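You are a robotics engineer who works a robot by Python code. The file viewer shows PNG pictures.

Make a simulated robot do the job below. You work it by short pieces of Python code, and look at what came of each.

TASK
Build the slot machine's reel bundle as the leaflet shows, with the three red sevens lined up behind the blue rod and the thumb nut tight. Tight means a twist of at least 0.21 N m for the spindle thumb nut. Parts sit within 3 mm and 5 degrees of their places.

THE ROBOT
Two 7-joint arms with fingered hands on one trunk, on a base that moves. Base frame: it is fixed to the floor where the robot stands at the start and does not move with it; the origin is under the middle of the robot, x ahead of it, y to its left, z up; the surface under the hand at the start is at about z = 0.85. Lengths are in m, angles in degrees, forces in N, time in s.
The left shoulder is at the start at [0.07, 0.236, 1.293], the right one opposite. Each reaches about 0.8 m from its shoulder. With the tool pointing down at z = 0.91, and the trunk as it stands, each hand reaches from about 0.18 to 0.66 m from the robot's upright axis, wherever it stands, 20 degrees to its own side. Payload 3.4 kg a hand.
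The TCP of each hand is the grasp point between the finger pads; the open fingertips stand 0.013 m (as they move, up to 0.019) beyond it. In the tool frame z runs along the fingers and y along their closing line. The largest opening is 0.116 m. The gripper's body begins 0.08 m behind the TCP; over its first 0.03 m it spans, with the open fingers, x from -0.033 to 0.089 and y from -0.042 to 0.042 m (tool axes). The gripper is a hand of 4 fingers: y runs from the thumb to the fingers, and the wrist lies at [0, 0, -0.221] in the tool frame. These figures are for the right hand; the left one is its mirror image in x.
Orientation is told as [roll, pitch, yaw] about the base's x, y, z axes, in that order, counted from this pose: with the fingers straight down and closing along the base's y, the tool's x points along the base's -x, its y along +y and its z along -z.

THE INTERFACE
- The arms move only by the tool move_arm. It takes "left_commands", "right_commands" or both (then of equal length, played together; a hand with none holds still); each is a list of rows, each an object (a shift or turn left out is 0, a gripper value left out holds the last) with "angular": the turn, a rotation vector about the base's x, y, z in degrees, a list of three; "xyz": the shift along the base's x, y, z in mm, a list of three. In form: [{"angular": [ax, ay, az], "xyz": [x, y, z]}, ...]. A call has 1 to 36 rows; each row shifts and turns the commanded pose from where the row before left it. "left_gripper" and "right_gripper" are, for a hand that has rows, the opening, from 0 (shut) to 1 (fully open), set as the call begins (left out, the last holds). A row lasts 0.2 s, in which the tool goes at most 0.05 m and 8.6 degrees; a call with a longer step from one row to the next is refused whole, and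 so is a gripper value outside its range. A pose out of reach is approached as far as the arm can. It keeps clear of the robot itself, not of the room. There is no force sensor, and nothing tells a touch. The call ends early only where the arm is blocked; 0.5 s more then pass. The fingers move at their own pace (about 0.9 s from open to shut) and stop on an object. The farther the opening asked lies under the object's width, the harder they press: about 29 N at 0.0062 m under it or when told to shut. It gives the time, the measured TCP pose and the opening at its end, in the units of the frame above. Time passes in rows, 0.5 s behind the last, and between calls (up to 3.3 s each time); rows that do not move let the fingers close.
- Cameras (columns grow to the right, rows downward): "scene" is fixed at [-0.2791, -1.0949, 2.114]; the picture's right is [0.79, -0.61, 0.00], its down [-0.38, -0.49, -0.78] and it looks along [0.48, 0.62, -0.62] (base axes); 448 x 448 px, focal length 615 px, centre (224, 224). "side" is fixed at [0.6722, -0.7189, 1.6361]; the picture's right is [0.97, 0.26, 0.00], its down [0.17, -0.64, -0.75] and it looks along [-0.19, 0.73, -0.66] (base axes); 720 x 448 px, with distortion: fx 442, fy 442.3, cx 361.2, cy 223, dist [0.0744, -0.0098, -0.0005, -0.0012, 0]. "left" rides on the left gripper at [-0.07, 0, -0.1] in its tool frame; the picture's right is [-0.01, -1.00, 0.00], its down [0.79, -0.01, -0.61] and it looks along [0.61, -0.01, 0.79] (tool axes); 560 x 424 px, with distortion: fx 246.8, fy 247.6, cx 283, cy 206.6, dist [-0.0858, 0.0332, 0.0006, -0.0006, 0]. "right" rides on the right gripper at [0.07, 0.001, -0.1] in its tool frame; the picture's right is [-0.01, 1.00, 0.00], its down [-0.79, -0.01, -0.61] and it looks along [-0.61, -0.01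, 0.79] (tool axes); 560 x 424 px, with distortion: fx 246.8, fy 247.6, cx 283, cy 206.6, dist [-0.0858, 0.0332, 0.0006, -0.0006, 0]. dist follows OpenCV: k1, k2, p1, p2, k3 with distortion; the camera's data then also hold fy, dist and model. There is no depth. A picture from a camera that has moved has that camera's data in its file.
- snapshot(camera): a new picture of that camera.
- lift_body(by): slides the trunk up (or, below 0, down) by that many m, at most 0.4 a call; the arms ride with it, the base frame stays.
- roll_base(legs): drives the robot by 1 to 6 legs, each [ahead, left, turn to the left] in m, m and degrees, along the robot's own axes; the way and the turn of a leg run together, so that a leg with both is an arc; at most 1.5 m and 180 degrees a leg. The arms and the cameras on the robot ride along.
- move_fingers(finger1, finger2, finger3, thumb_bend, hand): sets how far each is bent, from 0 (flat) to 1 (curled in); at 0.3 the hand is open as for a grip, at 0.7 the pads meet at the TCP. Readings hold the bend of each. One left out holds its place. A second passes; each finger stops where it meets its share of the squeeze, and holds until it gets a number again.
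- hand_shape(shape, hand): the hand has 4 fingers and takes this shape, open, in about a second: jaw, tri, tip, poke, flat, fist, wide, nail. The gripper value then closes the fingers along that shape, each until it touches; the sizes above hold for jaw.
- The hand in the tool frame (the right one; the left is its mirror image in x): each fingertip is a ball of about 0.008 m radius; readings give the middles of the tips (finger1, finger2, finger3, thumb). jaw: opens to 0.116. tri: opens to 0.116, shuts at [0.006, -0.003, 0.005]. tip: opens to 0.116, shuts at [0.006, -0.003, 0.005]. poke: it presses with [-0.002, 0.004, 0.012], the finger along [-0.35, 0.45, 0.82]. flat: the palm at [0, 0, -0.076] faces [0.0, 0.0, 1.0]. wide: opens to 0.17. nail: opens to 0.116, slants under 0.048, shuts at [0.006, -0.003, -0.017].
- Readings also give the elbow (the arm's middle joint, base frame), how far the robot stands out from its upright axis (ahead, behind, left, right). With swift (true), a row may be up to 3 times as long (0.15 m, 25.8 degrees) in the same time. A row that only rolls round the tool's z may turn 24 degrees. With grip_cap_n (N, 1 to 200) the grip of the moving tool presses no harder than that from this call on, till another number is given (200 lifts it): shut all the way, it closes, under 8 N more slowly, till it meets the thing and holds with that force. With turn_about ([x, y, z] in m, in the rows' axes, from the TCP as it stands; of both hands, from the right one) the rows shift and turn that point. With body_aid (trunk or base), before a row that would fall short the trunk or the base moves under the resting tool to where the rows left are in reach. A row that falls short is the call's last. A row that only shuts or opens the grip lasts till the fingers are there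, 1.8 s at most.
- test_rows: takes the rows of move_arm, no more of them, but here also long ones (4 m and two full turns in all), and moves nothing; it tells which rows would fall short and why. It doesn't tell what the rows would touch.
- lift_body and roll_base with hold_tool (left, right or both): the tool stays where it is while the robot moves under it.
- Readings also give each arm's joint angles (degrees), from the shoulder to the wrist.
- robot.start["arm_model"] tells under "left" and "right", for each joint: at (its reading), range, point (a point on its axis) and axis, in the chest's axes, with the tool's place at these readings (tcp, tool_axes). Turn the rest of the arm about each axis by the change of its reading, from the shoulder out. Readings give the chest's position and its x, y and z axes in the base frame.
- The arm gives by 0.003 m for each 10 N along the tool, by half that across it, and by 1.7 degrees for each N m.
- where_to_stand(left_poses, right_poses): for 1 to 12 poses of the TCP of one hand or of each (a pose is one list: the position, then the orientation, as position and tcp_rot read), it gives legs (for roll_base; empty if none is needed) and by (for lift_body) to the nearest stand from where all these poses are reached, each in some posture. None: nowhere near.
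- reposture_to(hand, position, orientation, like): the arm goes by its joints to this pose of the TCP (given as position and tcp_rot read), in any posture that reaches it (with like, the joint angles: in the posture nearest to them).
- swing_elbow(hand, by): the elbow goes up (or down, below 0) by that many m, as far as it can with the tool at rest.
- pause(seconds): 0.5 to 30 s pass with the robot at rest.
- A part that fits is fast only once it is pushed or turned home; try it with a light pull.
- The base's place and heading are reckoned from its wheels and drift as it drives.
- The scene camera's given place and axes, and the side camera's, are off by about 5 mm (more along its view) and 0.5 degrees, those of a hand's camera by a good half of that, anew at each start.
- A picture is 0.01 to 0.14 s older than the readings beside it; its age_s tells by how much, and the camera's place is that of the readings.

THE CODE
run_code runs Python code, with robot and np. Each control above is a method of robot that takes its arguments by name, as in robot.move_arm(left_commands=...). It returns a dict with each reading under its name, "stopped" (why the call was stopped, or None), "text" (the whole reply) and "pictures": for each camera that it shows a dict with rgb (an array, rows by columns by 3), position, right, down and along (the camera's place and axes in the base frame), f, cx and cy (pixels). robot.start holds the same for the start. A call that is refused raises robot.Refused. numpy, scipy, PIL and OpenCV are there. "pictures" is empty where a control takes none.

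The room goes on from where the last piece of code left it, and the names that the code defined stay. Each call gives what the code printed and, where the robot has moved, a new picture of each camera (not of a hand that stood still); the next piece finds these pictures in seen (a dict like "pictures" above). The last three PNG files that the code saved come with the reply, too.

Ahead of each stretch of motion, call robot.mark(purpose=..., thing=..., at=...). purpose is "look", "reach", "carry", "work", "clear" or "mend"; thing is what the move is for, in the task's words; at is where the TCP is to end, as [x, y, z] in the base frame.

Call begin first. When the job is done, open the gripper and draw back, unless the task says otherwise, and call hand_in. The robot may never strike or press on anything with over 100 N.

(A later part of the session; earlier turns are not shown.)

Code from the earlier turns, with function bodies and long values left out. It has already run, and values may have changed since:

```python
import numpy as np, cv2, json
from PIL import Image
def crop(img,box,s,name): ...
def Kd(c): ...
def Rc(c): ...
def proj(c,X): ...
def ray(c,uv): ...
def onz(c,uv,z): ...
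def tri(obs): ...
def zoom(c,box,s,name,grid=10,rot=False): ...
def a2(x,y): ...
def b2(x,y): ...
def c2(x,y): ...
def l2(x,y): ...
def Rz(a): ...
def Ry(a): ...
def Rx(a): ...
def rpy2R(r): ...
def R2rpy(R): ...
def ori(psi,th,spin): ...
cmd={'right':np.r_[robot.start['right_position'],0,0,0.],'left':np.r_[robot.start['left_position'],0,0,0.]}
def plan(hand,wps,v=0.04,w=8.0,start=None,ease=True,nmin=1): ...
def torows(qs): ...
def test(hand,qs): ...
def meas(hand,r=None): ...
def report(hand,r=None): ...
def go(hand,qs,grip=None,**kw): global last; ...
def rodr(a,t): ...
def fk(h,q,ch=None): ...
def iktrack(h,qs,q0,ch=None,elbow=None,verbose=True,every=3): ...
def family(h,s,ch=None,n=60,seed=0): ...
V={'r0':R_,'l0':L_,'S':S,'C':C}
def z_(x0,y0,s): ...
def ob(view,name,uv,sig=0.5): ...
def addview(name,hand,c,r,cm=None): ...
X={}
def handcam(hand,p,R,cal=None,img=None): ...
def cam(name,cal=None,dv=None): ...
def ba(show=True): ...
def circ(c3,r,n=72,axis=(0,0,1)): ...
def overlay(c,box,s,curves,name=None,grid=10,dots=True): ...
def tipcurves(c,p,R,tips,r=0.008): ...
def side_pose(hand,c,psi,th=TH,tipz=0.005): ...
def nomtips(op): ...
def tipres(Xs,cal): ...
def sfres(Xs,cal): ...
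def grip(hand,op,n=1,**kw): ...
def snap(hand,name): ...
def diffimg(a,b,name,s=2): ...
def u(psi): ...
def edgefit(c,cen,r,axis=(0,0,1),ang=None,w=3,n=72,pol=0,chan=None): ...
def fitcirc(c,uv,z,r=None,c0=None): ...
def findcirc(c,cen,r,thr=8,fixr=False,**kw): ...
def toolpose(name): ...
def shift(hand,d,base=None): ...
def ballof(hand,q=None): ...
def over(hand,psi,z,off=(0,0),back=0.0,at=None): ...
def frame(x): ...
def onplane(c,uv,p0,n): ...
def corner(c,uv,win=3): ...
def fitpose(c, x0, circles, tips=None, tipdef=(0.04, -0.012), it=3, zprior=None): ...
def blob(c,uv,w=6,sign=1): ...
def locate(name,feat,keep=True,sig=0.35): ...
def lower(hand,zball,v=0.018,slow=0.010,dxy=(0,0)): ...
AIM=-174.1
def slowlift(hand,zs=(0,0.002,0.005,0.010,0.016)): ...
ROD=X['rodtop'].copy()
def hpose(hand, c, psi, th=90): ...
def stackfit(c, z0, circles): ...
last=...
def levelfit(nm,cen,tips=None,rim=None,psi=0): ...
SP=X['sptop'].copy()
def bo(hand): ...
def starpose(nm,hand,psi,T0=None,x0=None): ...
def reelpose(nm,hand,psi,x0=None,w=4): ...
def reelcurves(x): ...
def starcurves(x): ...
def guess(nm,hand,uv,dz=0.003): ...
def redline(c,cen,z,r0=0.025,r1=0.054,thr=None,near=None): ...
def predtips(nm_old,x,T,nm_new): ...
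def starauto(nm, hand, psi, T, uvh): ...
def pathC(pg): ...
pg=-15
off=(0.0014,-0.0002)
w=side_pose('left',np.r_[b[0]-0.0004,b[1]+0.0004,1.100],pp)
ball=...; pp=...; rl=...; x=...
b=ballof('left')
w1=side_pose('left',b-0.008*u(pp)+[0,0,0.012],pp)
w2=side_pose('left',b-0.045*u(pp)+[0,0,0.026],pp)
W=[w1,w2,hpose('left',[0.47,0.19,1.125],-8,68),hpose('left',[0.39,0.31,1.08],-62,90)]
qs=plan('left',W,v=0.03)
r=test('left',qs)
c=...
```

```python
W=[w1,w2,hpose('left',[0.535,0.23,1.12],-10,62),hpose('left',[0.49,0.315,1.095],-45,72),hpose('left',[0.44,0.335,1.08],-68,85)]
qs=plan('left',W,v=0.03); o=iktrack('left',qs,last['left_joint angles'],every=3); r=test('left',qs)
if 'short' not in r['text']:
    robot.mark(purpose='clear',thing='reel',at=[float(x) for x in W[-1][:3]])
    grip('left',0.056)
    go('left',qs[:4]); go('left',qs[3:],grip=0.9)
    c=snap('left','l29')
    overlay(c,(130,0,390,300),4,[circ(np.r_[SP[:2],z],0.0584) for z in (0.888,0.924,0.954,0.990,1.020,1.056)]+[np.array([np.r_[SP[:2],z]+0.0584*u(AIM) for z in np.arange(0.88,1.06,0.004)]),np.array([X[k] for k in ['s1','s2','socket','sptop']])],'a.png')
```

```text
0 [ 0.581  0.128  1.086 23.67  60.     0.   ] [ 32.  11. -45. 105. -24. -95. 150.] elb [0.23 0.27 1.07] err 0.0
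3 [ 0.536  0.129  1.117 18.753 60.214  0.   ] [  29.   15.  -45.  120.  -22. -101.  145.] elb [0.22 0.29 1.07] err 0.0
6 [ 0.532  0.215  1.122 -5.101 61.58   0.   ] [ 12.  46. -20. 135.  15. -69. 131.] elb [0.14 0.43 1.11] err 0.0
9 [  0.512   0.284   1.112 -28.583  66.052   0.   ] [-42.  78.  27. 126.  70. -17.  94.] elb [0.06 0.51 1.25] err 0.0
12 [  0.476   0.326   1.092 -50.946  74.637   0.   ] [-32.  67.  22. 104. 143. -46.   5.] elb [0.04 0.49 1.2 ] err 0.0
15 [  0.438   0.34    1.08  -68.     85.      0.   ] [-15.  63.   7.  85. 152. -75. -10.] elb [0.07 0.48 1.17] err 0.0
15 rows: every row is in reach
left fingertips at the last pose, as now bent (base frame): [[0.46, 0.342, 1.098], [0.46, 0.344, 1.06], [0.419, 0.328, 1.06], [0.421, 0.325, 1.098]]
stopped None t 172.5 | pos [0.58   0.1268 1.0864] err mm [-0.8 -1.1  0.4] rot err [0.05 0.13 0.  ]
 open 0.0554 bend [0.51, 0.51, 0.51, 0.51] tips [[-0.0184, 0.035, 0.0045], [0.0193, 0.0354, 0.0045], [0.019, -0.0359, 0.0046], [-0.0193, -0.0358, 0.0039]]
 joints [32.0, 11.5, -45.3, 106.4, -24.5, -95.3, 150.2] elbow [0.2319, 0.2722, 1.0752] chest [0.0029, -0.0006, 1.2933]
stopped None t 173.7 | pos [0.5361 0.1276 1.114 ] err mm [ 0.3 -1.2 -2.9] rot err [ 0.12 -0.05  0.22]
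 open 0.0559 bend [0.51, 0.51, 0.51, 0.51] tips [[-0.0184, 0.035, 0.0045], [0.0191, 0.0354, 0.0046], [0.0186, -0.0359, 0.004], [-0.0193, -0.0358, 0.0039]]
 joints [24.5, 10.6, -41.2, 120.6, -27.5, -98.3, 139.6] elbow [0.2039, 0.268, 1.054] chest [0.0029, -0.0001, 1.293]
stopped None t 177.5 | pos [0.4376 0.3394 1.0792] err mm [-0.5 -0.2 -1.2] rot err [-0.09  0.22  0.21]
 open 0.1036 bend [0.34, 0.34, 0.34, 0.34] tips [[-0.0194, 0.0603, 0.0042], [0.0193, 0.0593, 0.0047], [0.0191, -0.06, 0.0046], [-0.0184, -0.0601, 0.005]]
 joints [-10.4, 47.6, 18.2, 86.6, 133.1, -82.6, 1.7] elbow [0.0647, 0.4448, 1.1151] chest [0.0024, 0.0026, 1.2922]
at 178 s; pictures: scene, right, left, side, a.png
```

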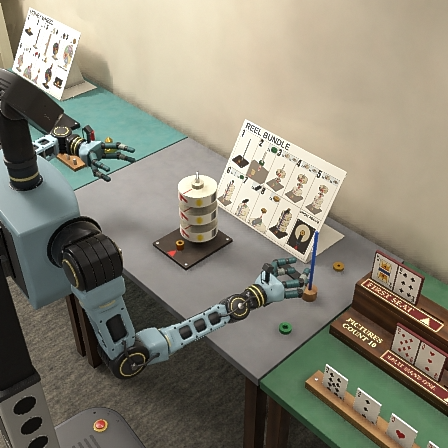

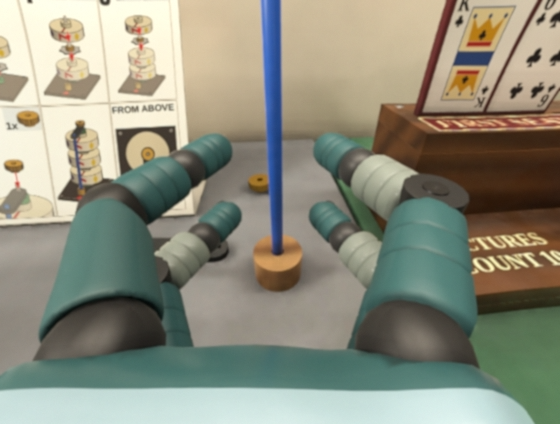

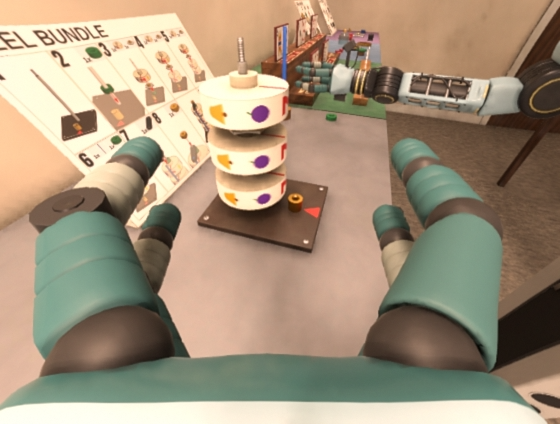

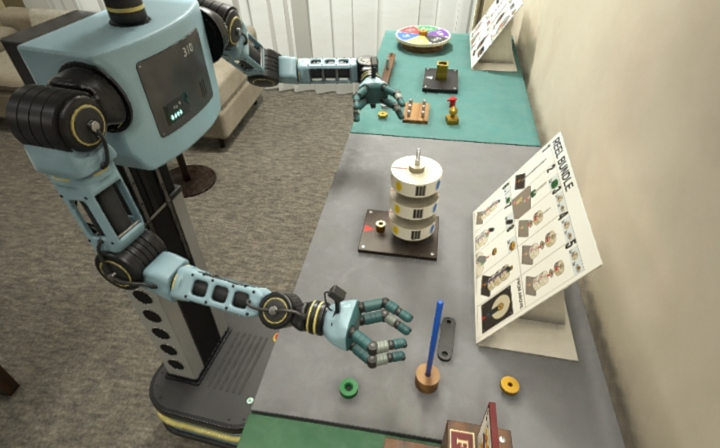

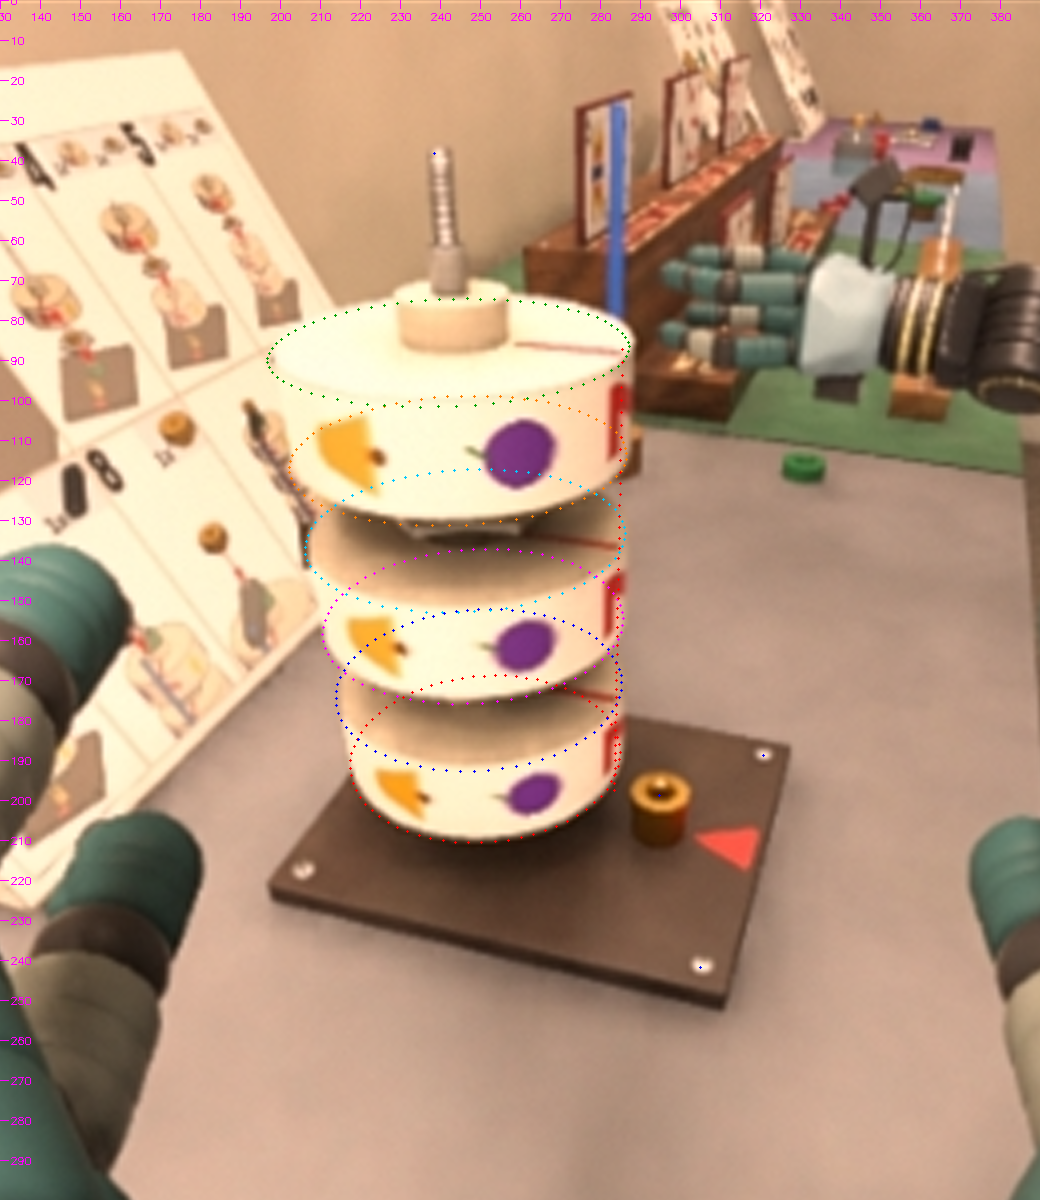

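```python
c=snap('right','r27')
zoom(c,(230,150,330,300),7,'a.png')
def rodline(c,rows,uc,w=22):
    img=c['rgb'].astype(float); m=(img[:,:,2]-img[:,:,0])/(img.sum(2)+30); out=[]
    for r in rows:
        u0=int(round(uc(r))); s=m[r,u0-w:u0+w+1]; bg=min(np.median(s[:4]),np.median(s[-4:])); 
        k=s>0.07
        if k.sum()<3: continue
        i0,i1=np.where(k)[0][[0,-1]]
        if i0<3 or i1>2*w-3: continue
        b=img[r,u0-w:u0+w+1,0]   # red channel: background bright, rod dark
        def cross(i,sg):
            o=b[i-3*sg]; n=b[i+2*sg]; th=(o+n)/2
            for j in range(-3,2):
                a_,b_=b[i+j*sg],b[i+(j+1)*sg]
                if (a_-th)*(b_-th)<=0 and a_!=b_: return i+sg*(j+(a_-th)/(a_-b_))
            return i
        out.append((r,u0-w+cross(i0,1),u0-w+cross(i1,-1)))
    return np.array(out)
E=rodline(c,range(5,232,6),lambda r:270+r*0.026); 
for r_,a_,b_ in E[::4]:
    pl=onplane(c,[(a_,r_),(b_,r_)],np.r_[ROD[:2],1.0],np.array([1.,0,0])); print(r_,np.round(pl.mean(0),4),round(abs(pl[0,1]-pl[1,1])*1000,2))
cs=cam('r25'); 
for r0 in (0.0055,0.012): print('socket',findcirc(cs,X['socket'],r0,w=2)[:3])
zoom(V['r25'],(225,245,275,295),14,'b.png')
qg=hpose('right',[ROD[0],ROD[1],0.98],0); PR=15
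SK=X['socket'].copy()
W=[shift('right',[0,0,0.045],qg),hpose('right',[0.60,-0.20,1.035],5),hpose('right',[0.485,0.0,1.03],PR),hpose('right',np.r_[SK[:2],1.022],PR),hpose('right',np.r_[SK[:2],0.99],PR)]
allq=np.r_[plan('right',[qg],v=0.015),plan('right',W,start=qg,v=0.03)[1:]]
o=iktrack('right',allq,last['right_joint angles'],every=3); r=test('right',allq)
```

```text
5.0 [ 0.6778 -0.2664  1.0528] 9.54
29.0 [ 0.6778 -0.2664  1.0429] 9.49
53.0 [ 0.6778 -0.2663  1.032 ] 9.42
77.0 [ 0.6778 -0.2662  1.02  ] 9.35
101.0 [ 0.6778 -0.2663  1.0069] 9.42
125.0 [ 0.6778 -0.2663  0.9925] 9.31
149.0 [ 0.6778 -0.2662  0.9765] 9.14
173.0 [ 0.6778 -0.2661  0.9585] 9.25
197.0 [ 0.6778 -0.2661  0.938 ] 9.18
221.0 [ 0.6778 -0.2661  0.9145] 8.93
socket (array([0.4998, 0.1179, 0.8825]), np.float64(0.0062826335978963905), np.float64(0.052735807069754274))
socket (array([0.4999, 0.1179, 0.8825]), np.float64(0.012355156407091906), np.float64(0.05472437017673293))
0 [  0.623  -0.267   0.98    0.     90.    180.   ] [  0.   3.   3.  87. -47.   3. 140.] elb [ 0.1  -0.25  1.02] err 0.0
3 [  0.654  -0.267   0.98    0.     90.    180.   ] [  7.   2.   3.  79. -48.   5. 139.] elb [ 0.13 -0.25  1.03] err 0.0
6 [  0.673  -0.267   0.995   0.     90.    180.   ] [ 11.   4.   1.  78. -47.   2. 141.] elb [ 0.15 -0.26  1.03] err 0.0
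9 [  0.627  -0.231   1.034   2.816  90.    180.   ] [  2.  14. -11.  97. -42. -11. 146.] elb [ 0.11 -0.3   1.03] err 0.0
12 [  0.566  -0.167   1.035   7.307  90.    180.   ] [ -9.  11. -15. 109. -45. -13. 143.] elb [ 0.05 -0.28  1.02] err 0.0
15 [  0.512  -0.095   1.033  12.003  90.    180.   ] [-18.   5. -20. 115. -53. -11. 140.] elb [ 0.01 -0.25  1.02] err 0.0
18 [  0.481  -0.013   1.03   14.947  90.    180.   ] [-25. -10. -25. 113. -65.  -5. 136.] elb [-0.02 -0.17  1.04] err 0.0
21 [  0.488   0.076   1.028  15.     90.    180.   ] [-27. -23. -24.  99. -36.   6.  88.] elb [-0.02 -0.12  1.06] err 0.0585
24 [  0.495   0.117   0.99   15.     90.    180.   ] [-15. -23. -30.  82.  36.  17.  26.] elb [ 0.03 -0.12  1.05] err 0.0205
24 rows: right hand would fall short: row 23, 24 (row 23: joint 7 at its end (1 is at the shoulder); short by 0.011 m and 0.0 degrees; another posture of the arm reaches the last pose; with body_aid the robot looks for a place from which the rows are in reach)
right fingertips at the last pose, as now bent (base frame): [[0.506, 0.093, 1.009], [0.505, 0.093, 0.971], [0.492, 0.143, 0.971], [0.493, 0.144, 1.009]]
at 178 s; pictures: scene, side, a.png, b.png
```

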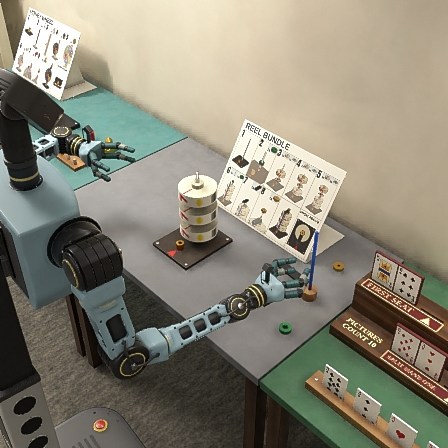

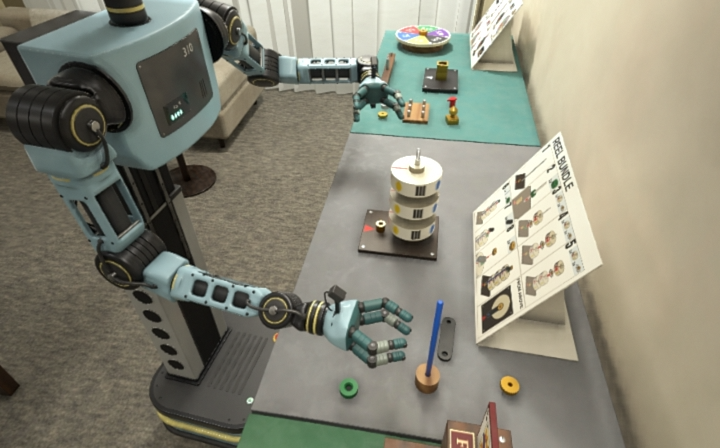

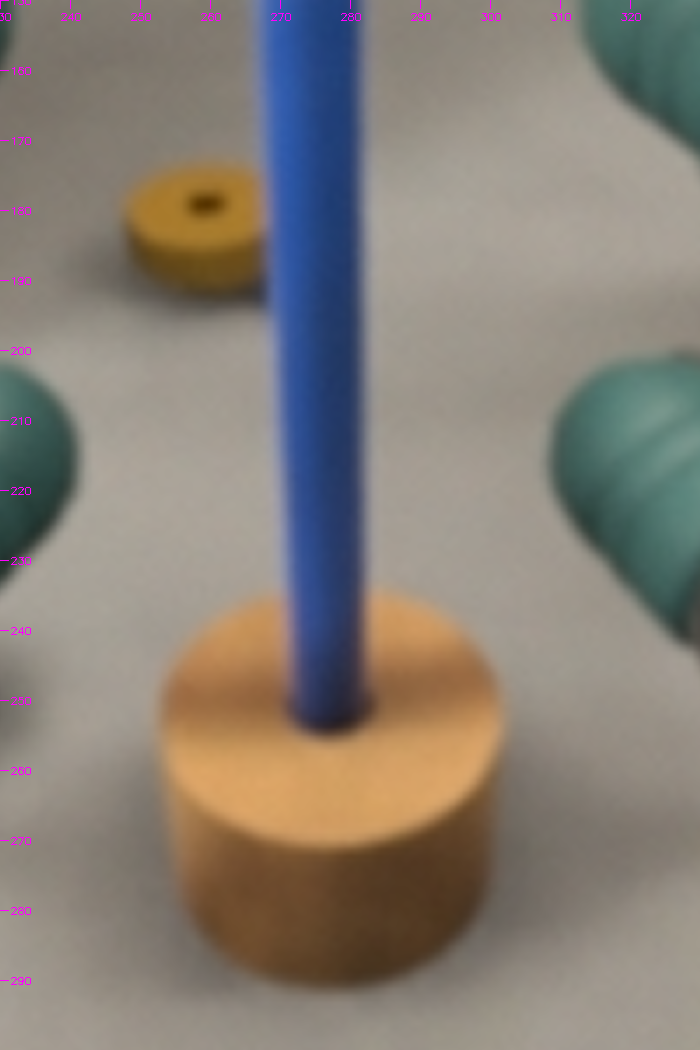

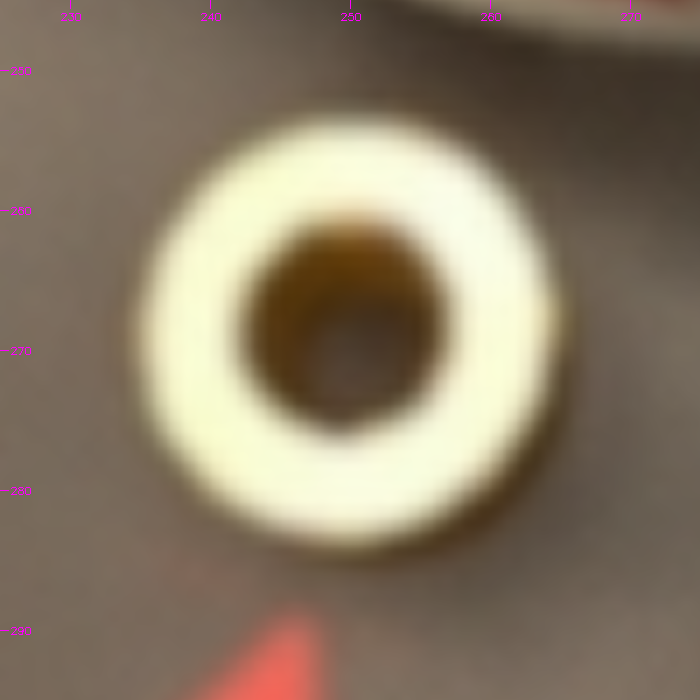

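```python
def rodpath(zg,zt,PR):
    qg=hpose('right',[ROD[0],ROD[1],zg],0); dz=zg-0.98
    W=[shift('right',[0,0,0.05],qg),hpose('right',[0.62,-0.21,zt],3),hpose('right',[0.50,-0.02,zt],PR),hpose('right',np.r_[SK[:2],1.03+dz]+[-0.004,-0.008,0.01],PR),hpose('right',np.r_[SK[:2],1.02+dz],PR),hpose('right',np.r_[SK[:2],0.987+dz],PR)]
    return np.r_[plan('right',[qg],v=0.02),plan('right',W,start=qg,v=0.03)[1:]]
for zg,zt,PR in [(0.98,1.10,12),(1.0,1.12,12),(1.0,1.12,20),(1.0,1.08,15)]:
    print(zg,zt,PR); allq=rodpath(zg,zt,PR); o=iktrack('right',allq,last['right_joint angles'],every=4); r=test('right',allq)
print(np.round(family('right',hpose('right',np.r_[SK[:2],1.007],15),n=25),2))
```

```text
0.98 1.1 12
0 [  0.623  -0.267   0.98    0.     90.    180.   ] [  0.   3.   3.  87. -47.   3. 140.] elb [ 0.1  -0.25  1.02] err 0.0
4 [  0.673  -0.267   0.98    0.     90.    180.   ] [ 11.   1.   5.  74. -48.   6. 138.] elb [ 0.15 -0.24  1.03] err 0.0
8 [  0.652  -0.248   1.075   1.011  90.    180.   ] [  9.  22. -15.  98. -34. -19. 147.] elb [ 0.14 -0.33  1.04] err 0.0
12 [  0.576  -0.166   1.1     5.689  90.    180.   ] [ -1.  22. -22. 117. -36. -30. 143.] elb [ 0.09 -0.33  1.04] err 0.0
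16 [  0.508  -0.069   1.1    11.035  90.    180.   ] [ -9.  14. -33. 125. -48. -32. 140.] elb [ 0.05 -0.29  1.02] err 0.0
20 [  0.493   0.045   1.084  12.     90.    180.   ] [ -8.  -4. -43. 110. -70. -32. 147.] elb [ 0.05 -0.2   1.02] err 0.0
24 [  0.495   0.117   1.002  12.     90.    180.   ] [  3.  -8. -53.  82. -92. -42. 172.] elb [ 0.1  -0.17  1.03] err 0.0243
25 [  0.495   0.117   0.987  12.     90.    180.   ] [  6.  -6. -57.  79. -90. -45. 172.] elb [ 0.11 -0.18  1.03] err 0.0385
25 rows: right hand would fall short: row 24, 25 (row 24: the arm would meet the robot's body; short by 0.021 m and 0.0 degrees; another posture of the arm reaches the last pose; with body_aid the robot looks for a place from which the rows are in reach)
right fingertips at the last pose, as now bent (base frame): [[0.505, 0.093, 1.006], [0.504, 0.093, 0.968], [0.493, 0.144, 0.968], [0.494, 0.144, 1.006]]
1.0 1.12 12
0 [  0.623  -0.267   0.98    0.     90.    180.   ] [  0.   3.   3.  87. -47.   3. 140.] elb [ 0.1  -0.25  1.02] err 0.0
4 [  0.673  -0.267   1.      0.     90.    180.   ] [ 11.   5.  -0.  79. -46.   1. 141.] elb [ 0.15 -0.26  1.03] err 0.0
8 [  0.652  -0.248   1.095   1.011  90.    180.   ] [ 11.  25. -17. 101. -30. -23. 145.] elb [ 0.14 -0.34  1.05] err 0.0
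12 [  0.576  -0.166   1.12    5.689  90.    180.   ] [  2.  25. -23. 120. -32. -34. 142.] elb [ 0.1  -0.34  1.04] err 0.0
16 [  0.508  -0.069   1.12   11.035  90.    180.   ] [ -5.  16. -35. 127. -44. -37. 139.] elb [ 0.07 -0.3   1.03] err 0.0
20 [  0.493   0.045   1.104  12.     90.    180.   ] [ -4.  -2. -46. 113. -65. -38. 144.] elb [ 0.07 -0.21  1.02] err 0.0
24 [  0.495   0.117   1.022  12.     90.    180.   ] [  1.  -9. -51.  86. -90. -40. 172.] elb [ 0.09 -0.17  1.03] err 0.0044
25 [  0.495   0.117   1.007  12.     90.    180.   ] [  3.  -8. -53.  83. -91. -42. 172.] elb [ 0.1  -0.17  1.03] err 0.0192
25 rows: right hand would fall short: row 25 (row 25: joint 7 at its end (1 is at the shoulder); short by 0.014 m and 0.0 degrees; another posture of the arm reaches the last pose; with body_aid the robot looks for a place from which the rows are in reach)
right fingertips at the last pose, as now bent (base frame): [[0.505, 0.093, 1.026], [0.504, 0.093, 0.988], [0.493, 0.144, 0.988], [0.494, 0.144, 1.026]]
1.0 1.12 20
0 [  0.623  -0.267   0.98    0.     90.    180.   ] [  0.   3.   3.  87. -47.   3. 140.] elb [ 0.1  -0.25  1.02] err 0.0
4 [  0.673  -0.267   1.      0.     90.    180.   ] [ 11.   5.  -0.  79. -46.   1. 141.] elb [ 0.15 -0.26  1.03] err 0.0
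8 [  0.652  -0.248   1.094   0.924  90.    180.   ] [ 11.  25. -17. 101. -30. -23. 145.] elb [ 0.14 -0.34  1.05] err 0.0
12 [  0.576  -0.166   1.12    7.349  90.    180.   ] [  2.  26. -23. 120. -30. -32. 142.] elb [ 0.1  -0.35  1.04] err 0.0
16 [  0.508  -0.069   1.12   17.971  90.    180.   ] [ -3.  24. -33. 128. -34. -33. 139.] elb [ 0.08 -0.33  1.04] err 0.0
20 [  0.493   0.045   1.104  20.     90.    180.   ] [ -2.   5. -45. 117. -50. -34. 138.] elb [ 0.08 -0.24  1.02] err 0.0
24 [  0.496   0.117   1.022  20.     90.    180.   ] [ -3.  -8. -46.  91. -87. -26. 169.] elb [ 0.08 -0.18  1.02] err 0.0
25 [  0.496   0.117   1.007  20.     90.    180.   ] [ -1.  -6. -48.  88. -91. -28. 172.] elb [ 0.08 -0.18  1.02] err 0.0104
25 rows: every row is in reach
right fingertips at the last pose, as now bent (base frame): [[0.509, 0.094, 1.026], [0.508, 0.093, 0.988], [0.49, 0.142, 0.988], [0.491, 0.143, 1.026]]
1.0 1.08 15
0 [  0.623  -0.267   0.98    0.     90.    180.   ] [  0.   3.   3.  87. -47.   3. 140.] elb [ 0.1  -0.25  1.02] err 0.0
4 [  0.673  -0.267   1.      0.     90.    180.   ] [ 11.   5.  -0.  79. -46.   1. 141.] elb [ 0.15 -0.26  1.03] err 0.0
8 [  0.641  -0.237   1.075   1.547  90.    180.   ] [  7.  21. -15. 101. -34. -20. 145.] elb [ 0.13 -0.33  1.04] err 0.0
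12 [  0.563  -0.15    1.08    7.656  90.    180.   ] [ -5.  19. -21. 117. -39. -25. 143.] elb [ 0.07 -0.31  1.03] err 0.0
16 [  0.501  -0.052   1.08   14.451  90.    180.   ] [-12.  11. -32. 122. -49. -25. 139.] elb [ 0.04 -0.27  1.02] err 0.0
20 [  0.492   0.064   1.073  15.     90.    180.   ] [-12.  -9. -40. 107. -72. -25. 145.] elb [ 0.04 -0.17  1.03] err 0.0
24 [  0.495   0.117   1.007  15.     90.    180.   ] [  0.  -8. -50.  85. -92. -35. 172.] elb [ 0.09 -0.18  1.03] err 0.0165
24 rows: right hand would fall short: row 24 (row 24: joint 7 at its end (1 is at the shoulder); short by 0.011 m and 0.0 degrees; another posture of the arm reaches the last pose; with body_aid the robot looks for a place from which the rows are in reach)
right fingertips at the last pose, as now bent (base frame): [[0.506, 0.093, 1.026], [0.505, 0.093, 0.988], [0.492, 0.143, 0.988], [0.493, 0.143, 1.026]]
[[  -6.72  -14.63  -42.08   85.39   75.42   26.82   -0.74    0.06   -0.15    1.03]
 [  -6.87  -14.79  -41.91   85.39   75.09   26.64   -0.63    0.06   -0.15    1.03]
 [ -11.31  -19.98  -36.57   85.39   62.9    20.94    4.79    0.04   -0.13    1.04]
 [ -12.81  -21.95  -34.72   85.37 -122.71  -19.05 -172.      0.04   -0.12    1.05]
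 [ -12.81  -21.95  -34.72   85.37 -122.71  -19.05 -172.      0.04   -0.12    1.05]
 [  35.62    5.52  -89.12   85.39  -56.8   -68.53 -171.74    0.23   -0.23    1.07]
 [  61.29   -0.57 -117.13   85.4   -31.78  -85.38 -154.22    0.3    -0.21    1.15]
 [  86.44  -23.   -146.22   85.4     4.79  -92.57 -124.97    0.31   -0.11    1.26]]
at 178 s; pictures: scene, side
```

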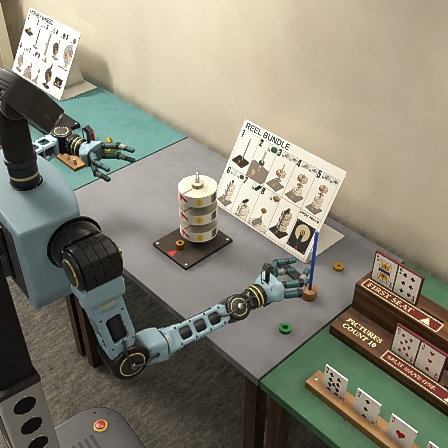

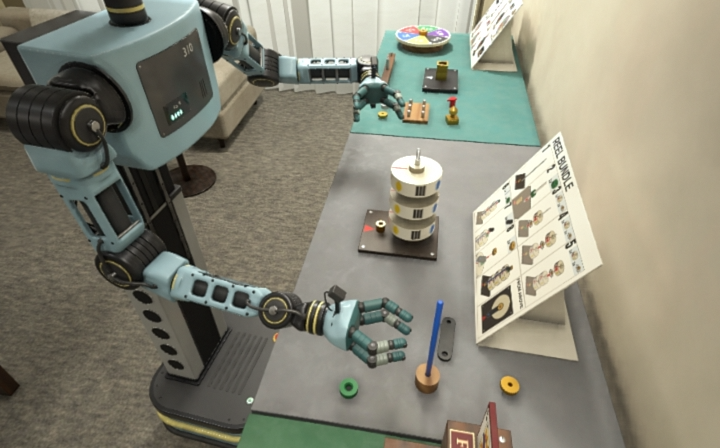

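```python
PR=25; allq=rodpath(1.0,1.09,PR); o=iktrack('right',allq,last['right_joint angles'],every=6); r=test('right',allq)
c=cam('r27'); cen,r_,e,uv=findcirc(c,X['rodfoot'],0.0218,w=4,ang=np.r_[25:336:5]); print('stand',cen,r_,e)
p,R=toolpose('r27'); mid=p+R@[0,0,0.005]; tgt=np.r_[0.6778,-0.2663,1.0]; d=tgt-mid; print(d)
robot.mark(purpose='reach',thing='blue rod',at=[0.6728,-0.2663,1.0])
go('right',plan('right',[shift('right',d)],v=0.018))
c=snap('right','r28'); p,R=toolpose('r28')
s_=robot.snapshot(camera='side')['pictures']['side']; V['S4']=s_
overlay(cam('S4'),(400,290,470,390),11,tipcurves(cam('S4'),p,R,nomtips(0.036))+[np.array([[0.6778,-0.2663,z] for z in np.arange(0.88,1.087,0.005)])],'a.png')
overlay(c,(200,0,360,350),3.5,[circ([0.6778,-0.2663,z],0.005) for z in (0.878,0.92,0.981,1.019,1.05)]+[circ(cen,r_)],'b.png');
```

```text
0 [  0.623  -0.267   0.98    0.     90.    180.   ] [  0.   3.   3.  87. -47.   3. 140.] elb [ 0.1  -0.25  1.02] err 0.0
6 [  0.673  -0.267   1.044   0.     90.    180.   ] [ 11.  16. -10.  87. -39. -11. 146.] elb [ 0.15 -0.31  1.04] err 0.0
12 [  0.564  -0.152   1.09   10.416  90.    180.   ] [ -3.  24. -22. 118. -34. -25. 143.] elb [ 0.08 -0.34  1.04] err 0.0
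18 [  0.494   0.006   1.089  25.     90.    180.   ] [ -3.  16. -40. 120. -39. -26. 137.] elb [ 0.08 -0.29  1.02] err 0.0
24 [  0.496   0.116   1.007  25.     90.    180.   ] [ -6. -10. -40.  91. -94. -14. 172.] elb [ 0.06 -0.17  1.03] err 0.0025
24 rows: every row is in reach
right fingertips at the last pose, as now bent (base frame): [[0.511, 0.095, 1.026], [0.51, 0.094, 0.988], [0.488, 0.142, 0.988], [0.489, 0.142, 1.026]]
stand [ 0.6788 -0.2659  0.8781] 0.022111393749657513 0.12120794935184531
[0.0502 0.0012 0.0205]
stopped None t 179.9 | pos [ 0.6727 -0.2664  0.9995] err mm [-0.3 -0.9 -1. ] rot err [ 0.01 -0.1  -0.  ]
 open 0.0362 bend [0.58, 0.58, 0.58, 0.58] tips [[0.0188, 0.0258, 0.0052], [-0.0192, 0.0267, 0.0043], [-0.0189, -0.0263, 0.0037], [0.0195, -0.0263, 0.0049]]
 joints [10.1, 5.3, -0.4, 79.6, -44.7, 0.7, 140.0] elbow [0.1431, -0.2597, 1.0337] chest [0.0026, 0.0026, 1.2922]
at 180 s; pictures: scene, right, side, a.png, b.png
```

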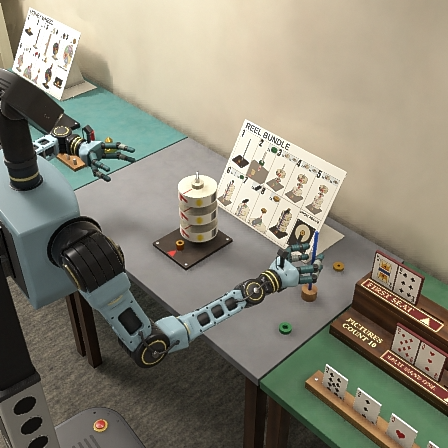

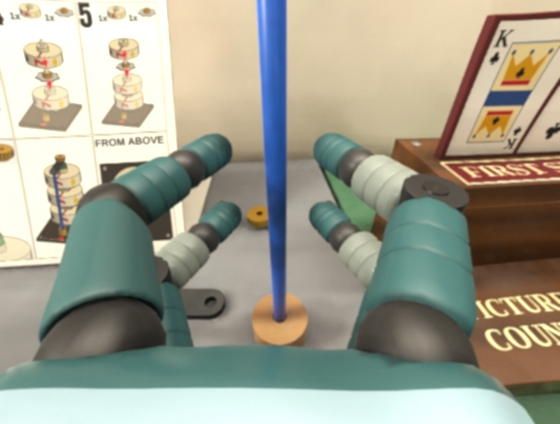

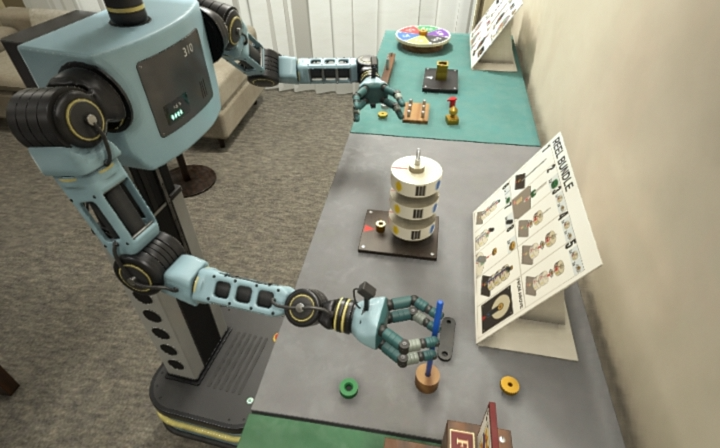

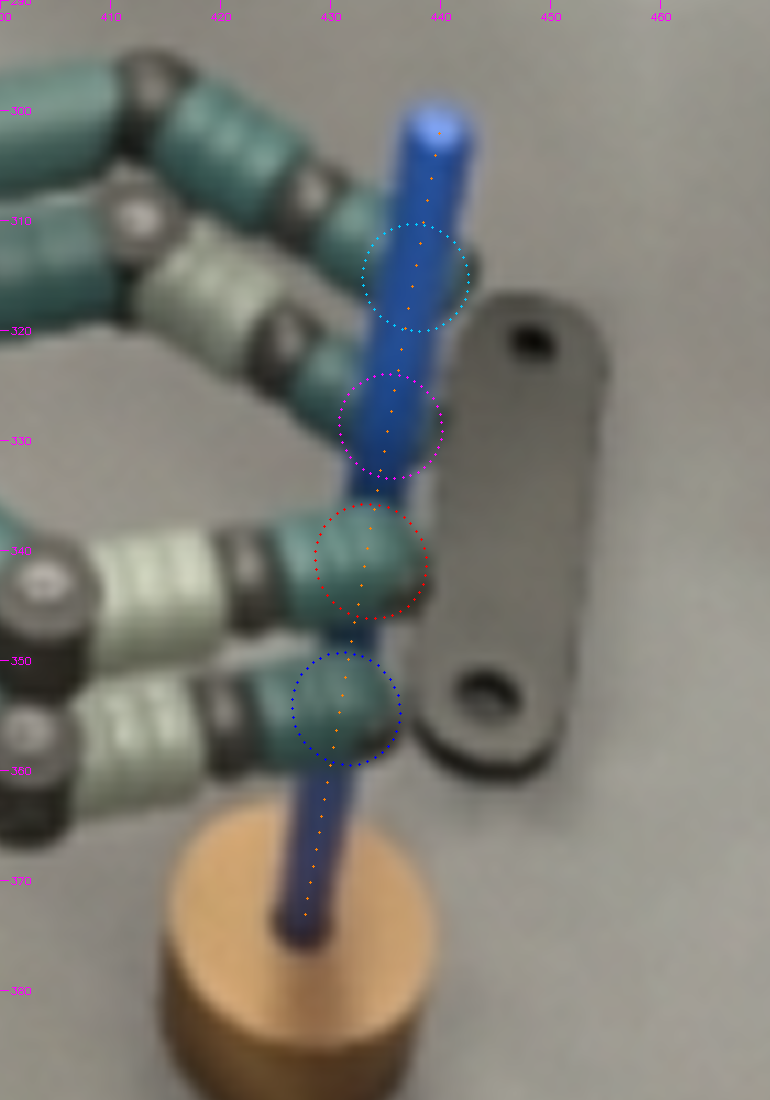

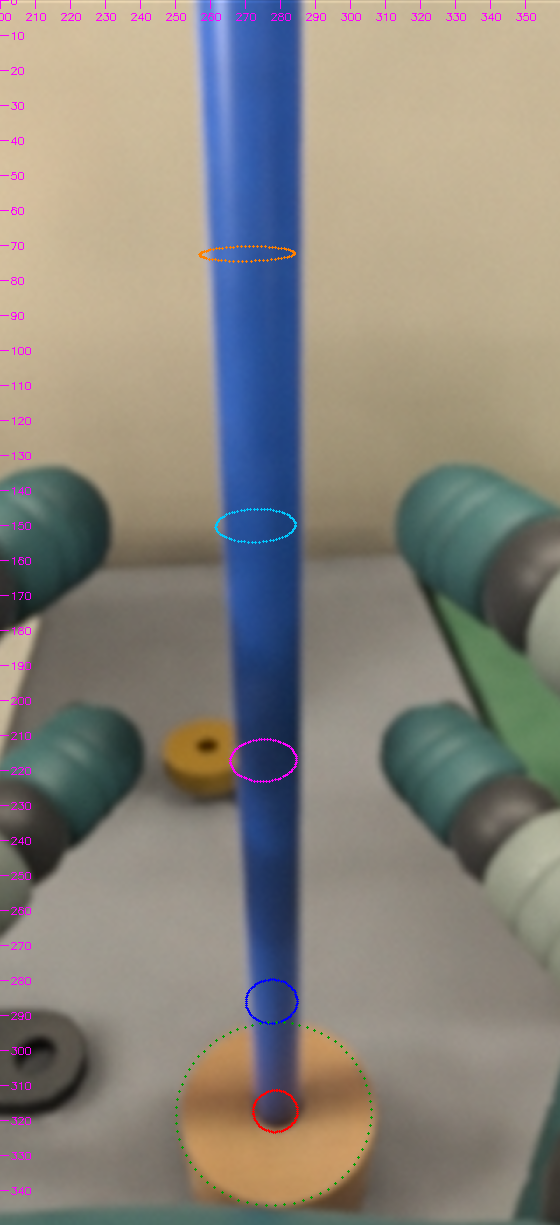

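```python
q=shift('right',[0.0002,-0.0009,0])
go('right',np.array([cmd['right'],q,q,q,q,q,q]),grip=0,grip_cap_n=18)
c0=snap('right','r29')
robot.mark(purpose='carry',thing='blue rod',at=[float(x) for x in hpose('right',np.r_[SK[:2],1.009],PR)[:3]])
slowlift('right',(0,0.002,0.006,0.012,0.02,0.028,0.036,0.042))
c=snap('right','r30'); p,R=toolpose('r30')
s_=robot.snapshot(camera='side')['pictures']['side']; V['S5']=s_
mid=p+R@[0,0,0.005]
overlay(cam('S5'),(400,270,470,400),8,tipcurves(cam('S5'),p,R,nomtips(0.008))+[np.array([[mid[0],mid[1],z] for z in np.arange(0.88,1.13,0.005)])],'a.png')
Image.fromarray(np.hstack([zoom(c0,(220,100,340,350),4,None),zoom(c,(220,100,340,350),4,None)])).save('b.png')
```

```text
stopped None t 182.3 | pos [ 0.673  -0.2665  0.9996] err mm [-0.2 -0.1 -0.9] rot err [-0.01 -0.1  -0.  ]
 open 0.0036 bend [0.68, 0.68, 0.7, 0.69] tips [[0.0192, 0.011, 0.0047], [-0.0189, 0.0108, 0.004], [-0.0186, -0.0087, 0.0041], [0.019, -0.0083, 0.0037]]
 joints [10.2, 5.1, -0.2, 79.5, -44.8, 1.0, 139.9] elbow [0.1475, -0.261, 1.0322] chest [0.0028, 0.0025, 1.2922]
stopped None t 184.3 | pos [ 0.6719 -0.2663  1.0413] err mm [-1.3  0.1 -1.2] rot err [ 0.03 -0.09  0.  ]
 open 0.0036 bend [0.68, 0.68, 0.7, 0.69] tips [[0.0192, 0.011, 0.0047], [-0.0189, 0.0108, 0.004], [-0.0187, -0.0094, 0.0042], [0.019, -0.0083, 0.0037]]
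 joints [10.9, 16.6, -10.7, 87.8, -43.3, -11.0, 151.1] elbow [0.1461, -0.3086, 1.041] chest [0.0028, 0.0023, 1.2918]
at 184 s; pictures: scene, right, side, a.png, b.png
```

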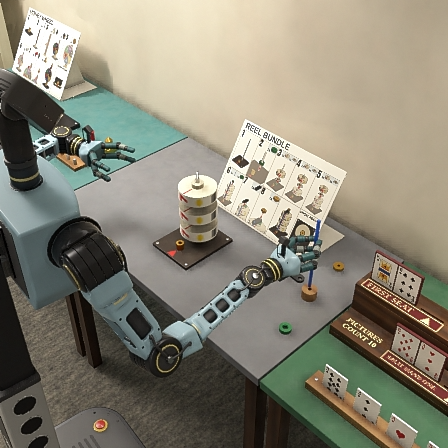

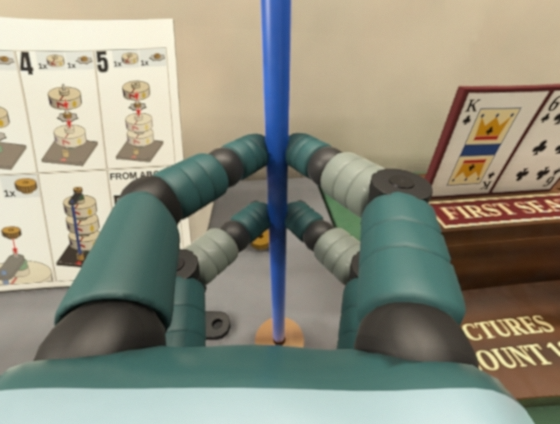

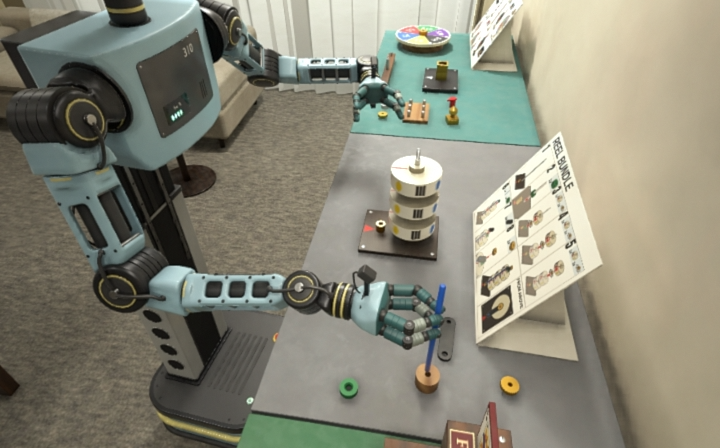

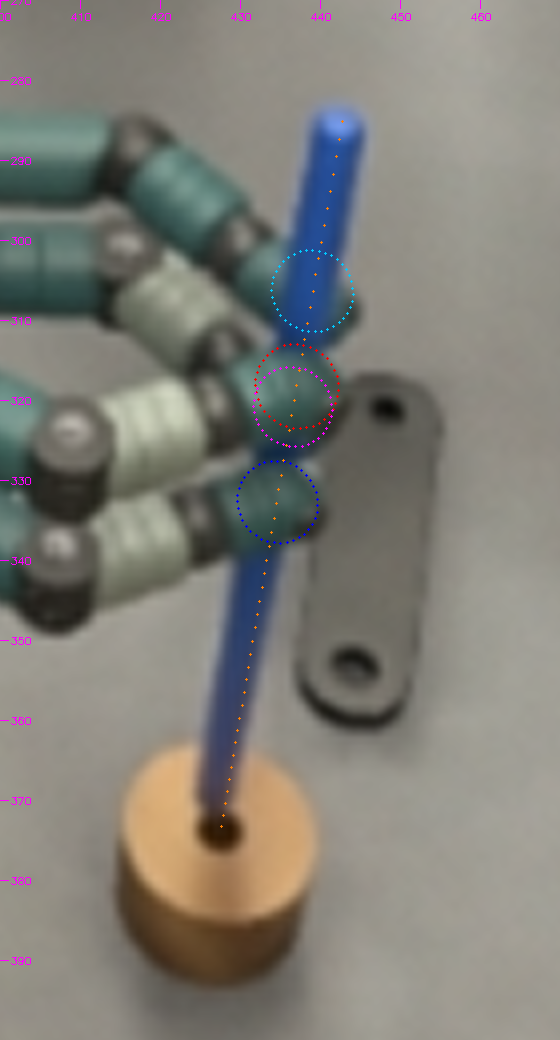

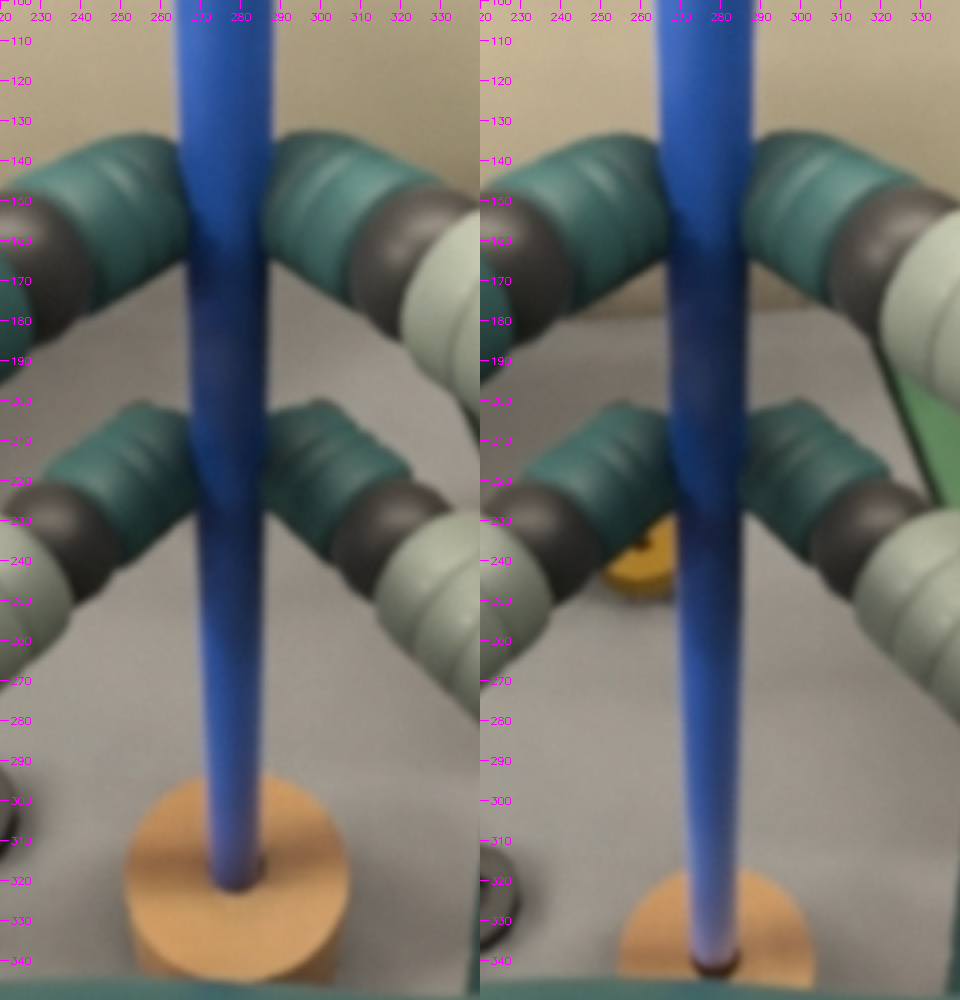

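```python
SK=np.array([0.5001,0.1181,0.8825])
W=[hpose('right',[0.62,-0.21,1.08],5),hpose('right',[0.505,-0.02,1.08],PR),hpose('right',np.r_[SK[:2],1.05]+[-0.003,-0.012,0],PR),hpose('right',np.r_[SK[:2],1.043],PR)]
qs=plan('right',W,v=0.028); r=test('right',np.r_[qs,plan('right',[hpose('right',np.r_[SK[:2],1.008],PR)],start=W[-1],v=0.01)[1:]])
def look3(tag):
    c=snap('right','r'+tag); cl=snap('left','l'+tag); V['S'+tag]=robot.snapshot(camera='side')['pictures']['side']; return c,cl,cam('S'+tag)
if 'short' not in r['text']:
    go('right',qs)
    c,cl,cs=look3('31')
    cu=[circ(SK,0.0123),circ(SK,0.0063),np.array([[SK[0],SK[1],z] for z in np.arange(0.885,1.13,0.01)])]
    overlay(c,(230,230,330,350),8,cu,'a.png'); overlay(cl,(265,10,335,220),5.5,cu,'b.png'); overlay(cs,(360,130,410,240),10,cu,'c.png')
```

```text
23 rows: every row is in reach
right fingertips at the last pose, as now bent (base frame): [[0.505, 0.108, 1.027], [0.504, 0.108, 0.989], [0.495, 0.126, 0.989], [0.496, 0.125, 1.027]]
stopped None t 188.8 | pos [0.496  0.1165 1.042 ] err mm [ 0.4  0.5 -1. ] rot err [-0.06  0.29  0.2 ]
 open 0.0036 bend [0.68, 0.69, 0.7, 0.69] tips [[0.0192, 0.011, 0.0047], [-0.0183, 0.0096, 0.0036], [-0.0187, -0.0094, 0.0042], [0.019, -0.0083, 0.0037]]
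 joints [-5.4, -7.5, -42.5, 98.0, -70.2, -18.0, 149.8] elbow [0.0656, -0.1834, 1.0239] chest [0.0023, 0.002, 1.2939]
at 189 s; pictures: scene, right, side, a.png, b.png, c.png
```

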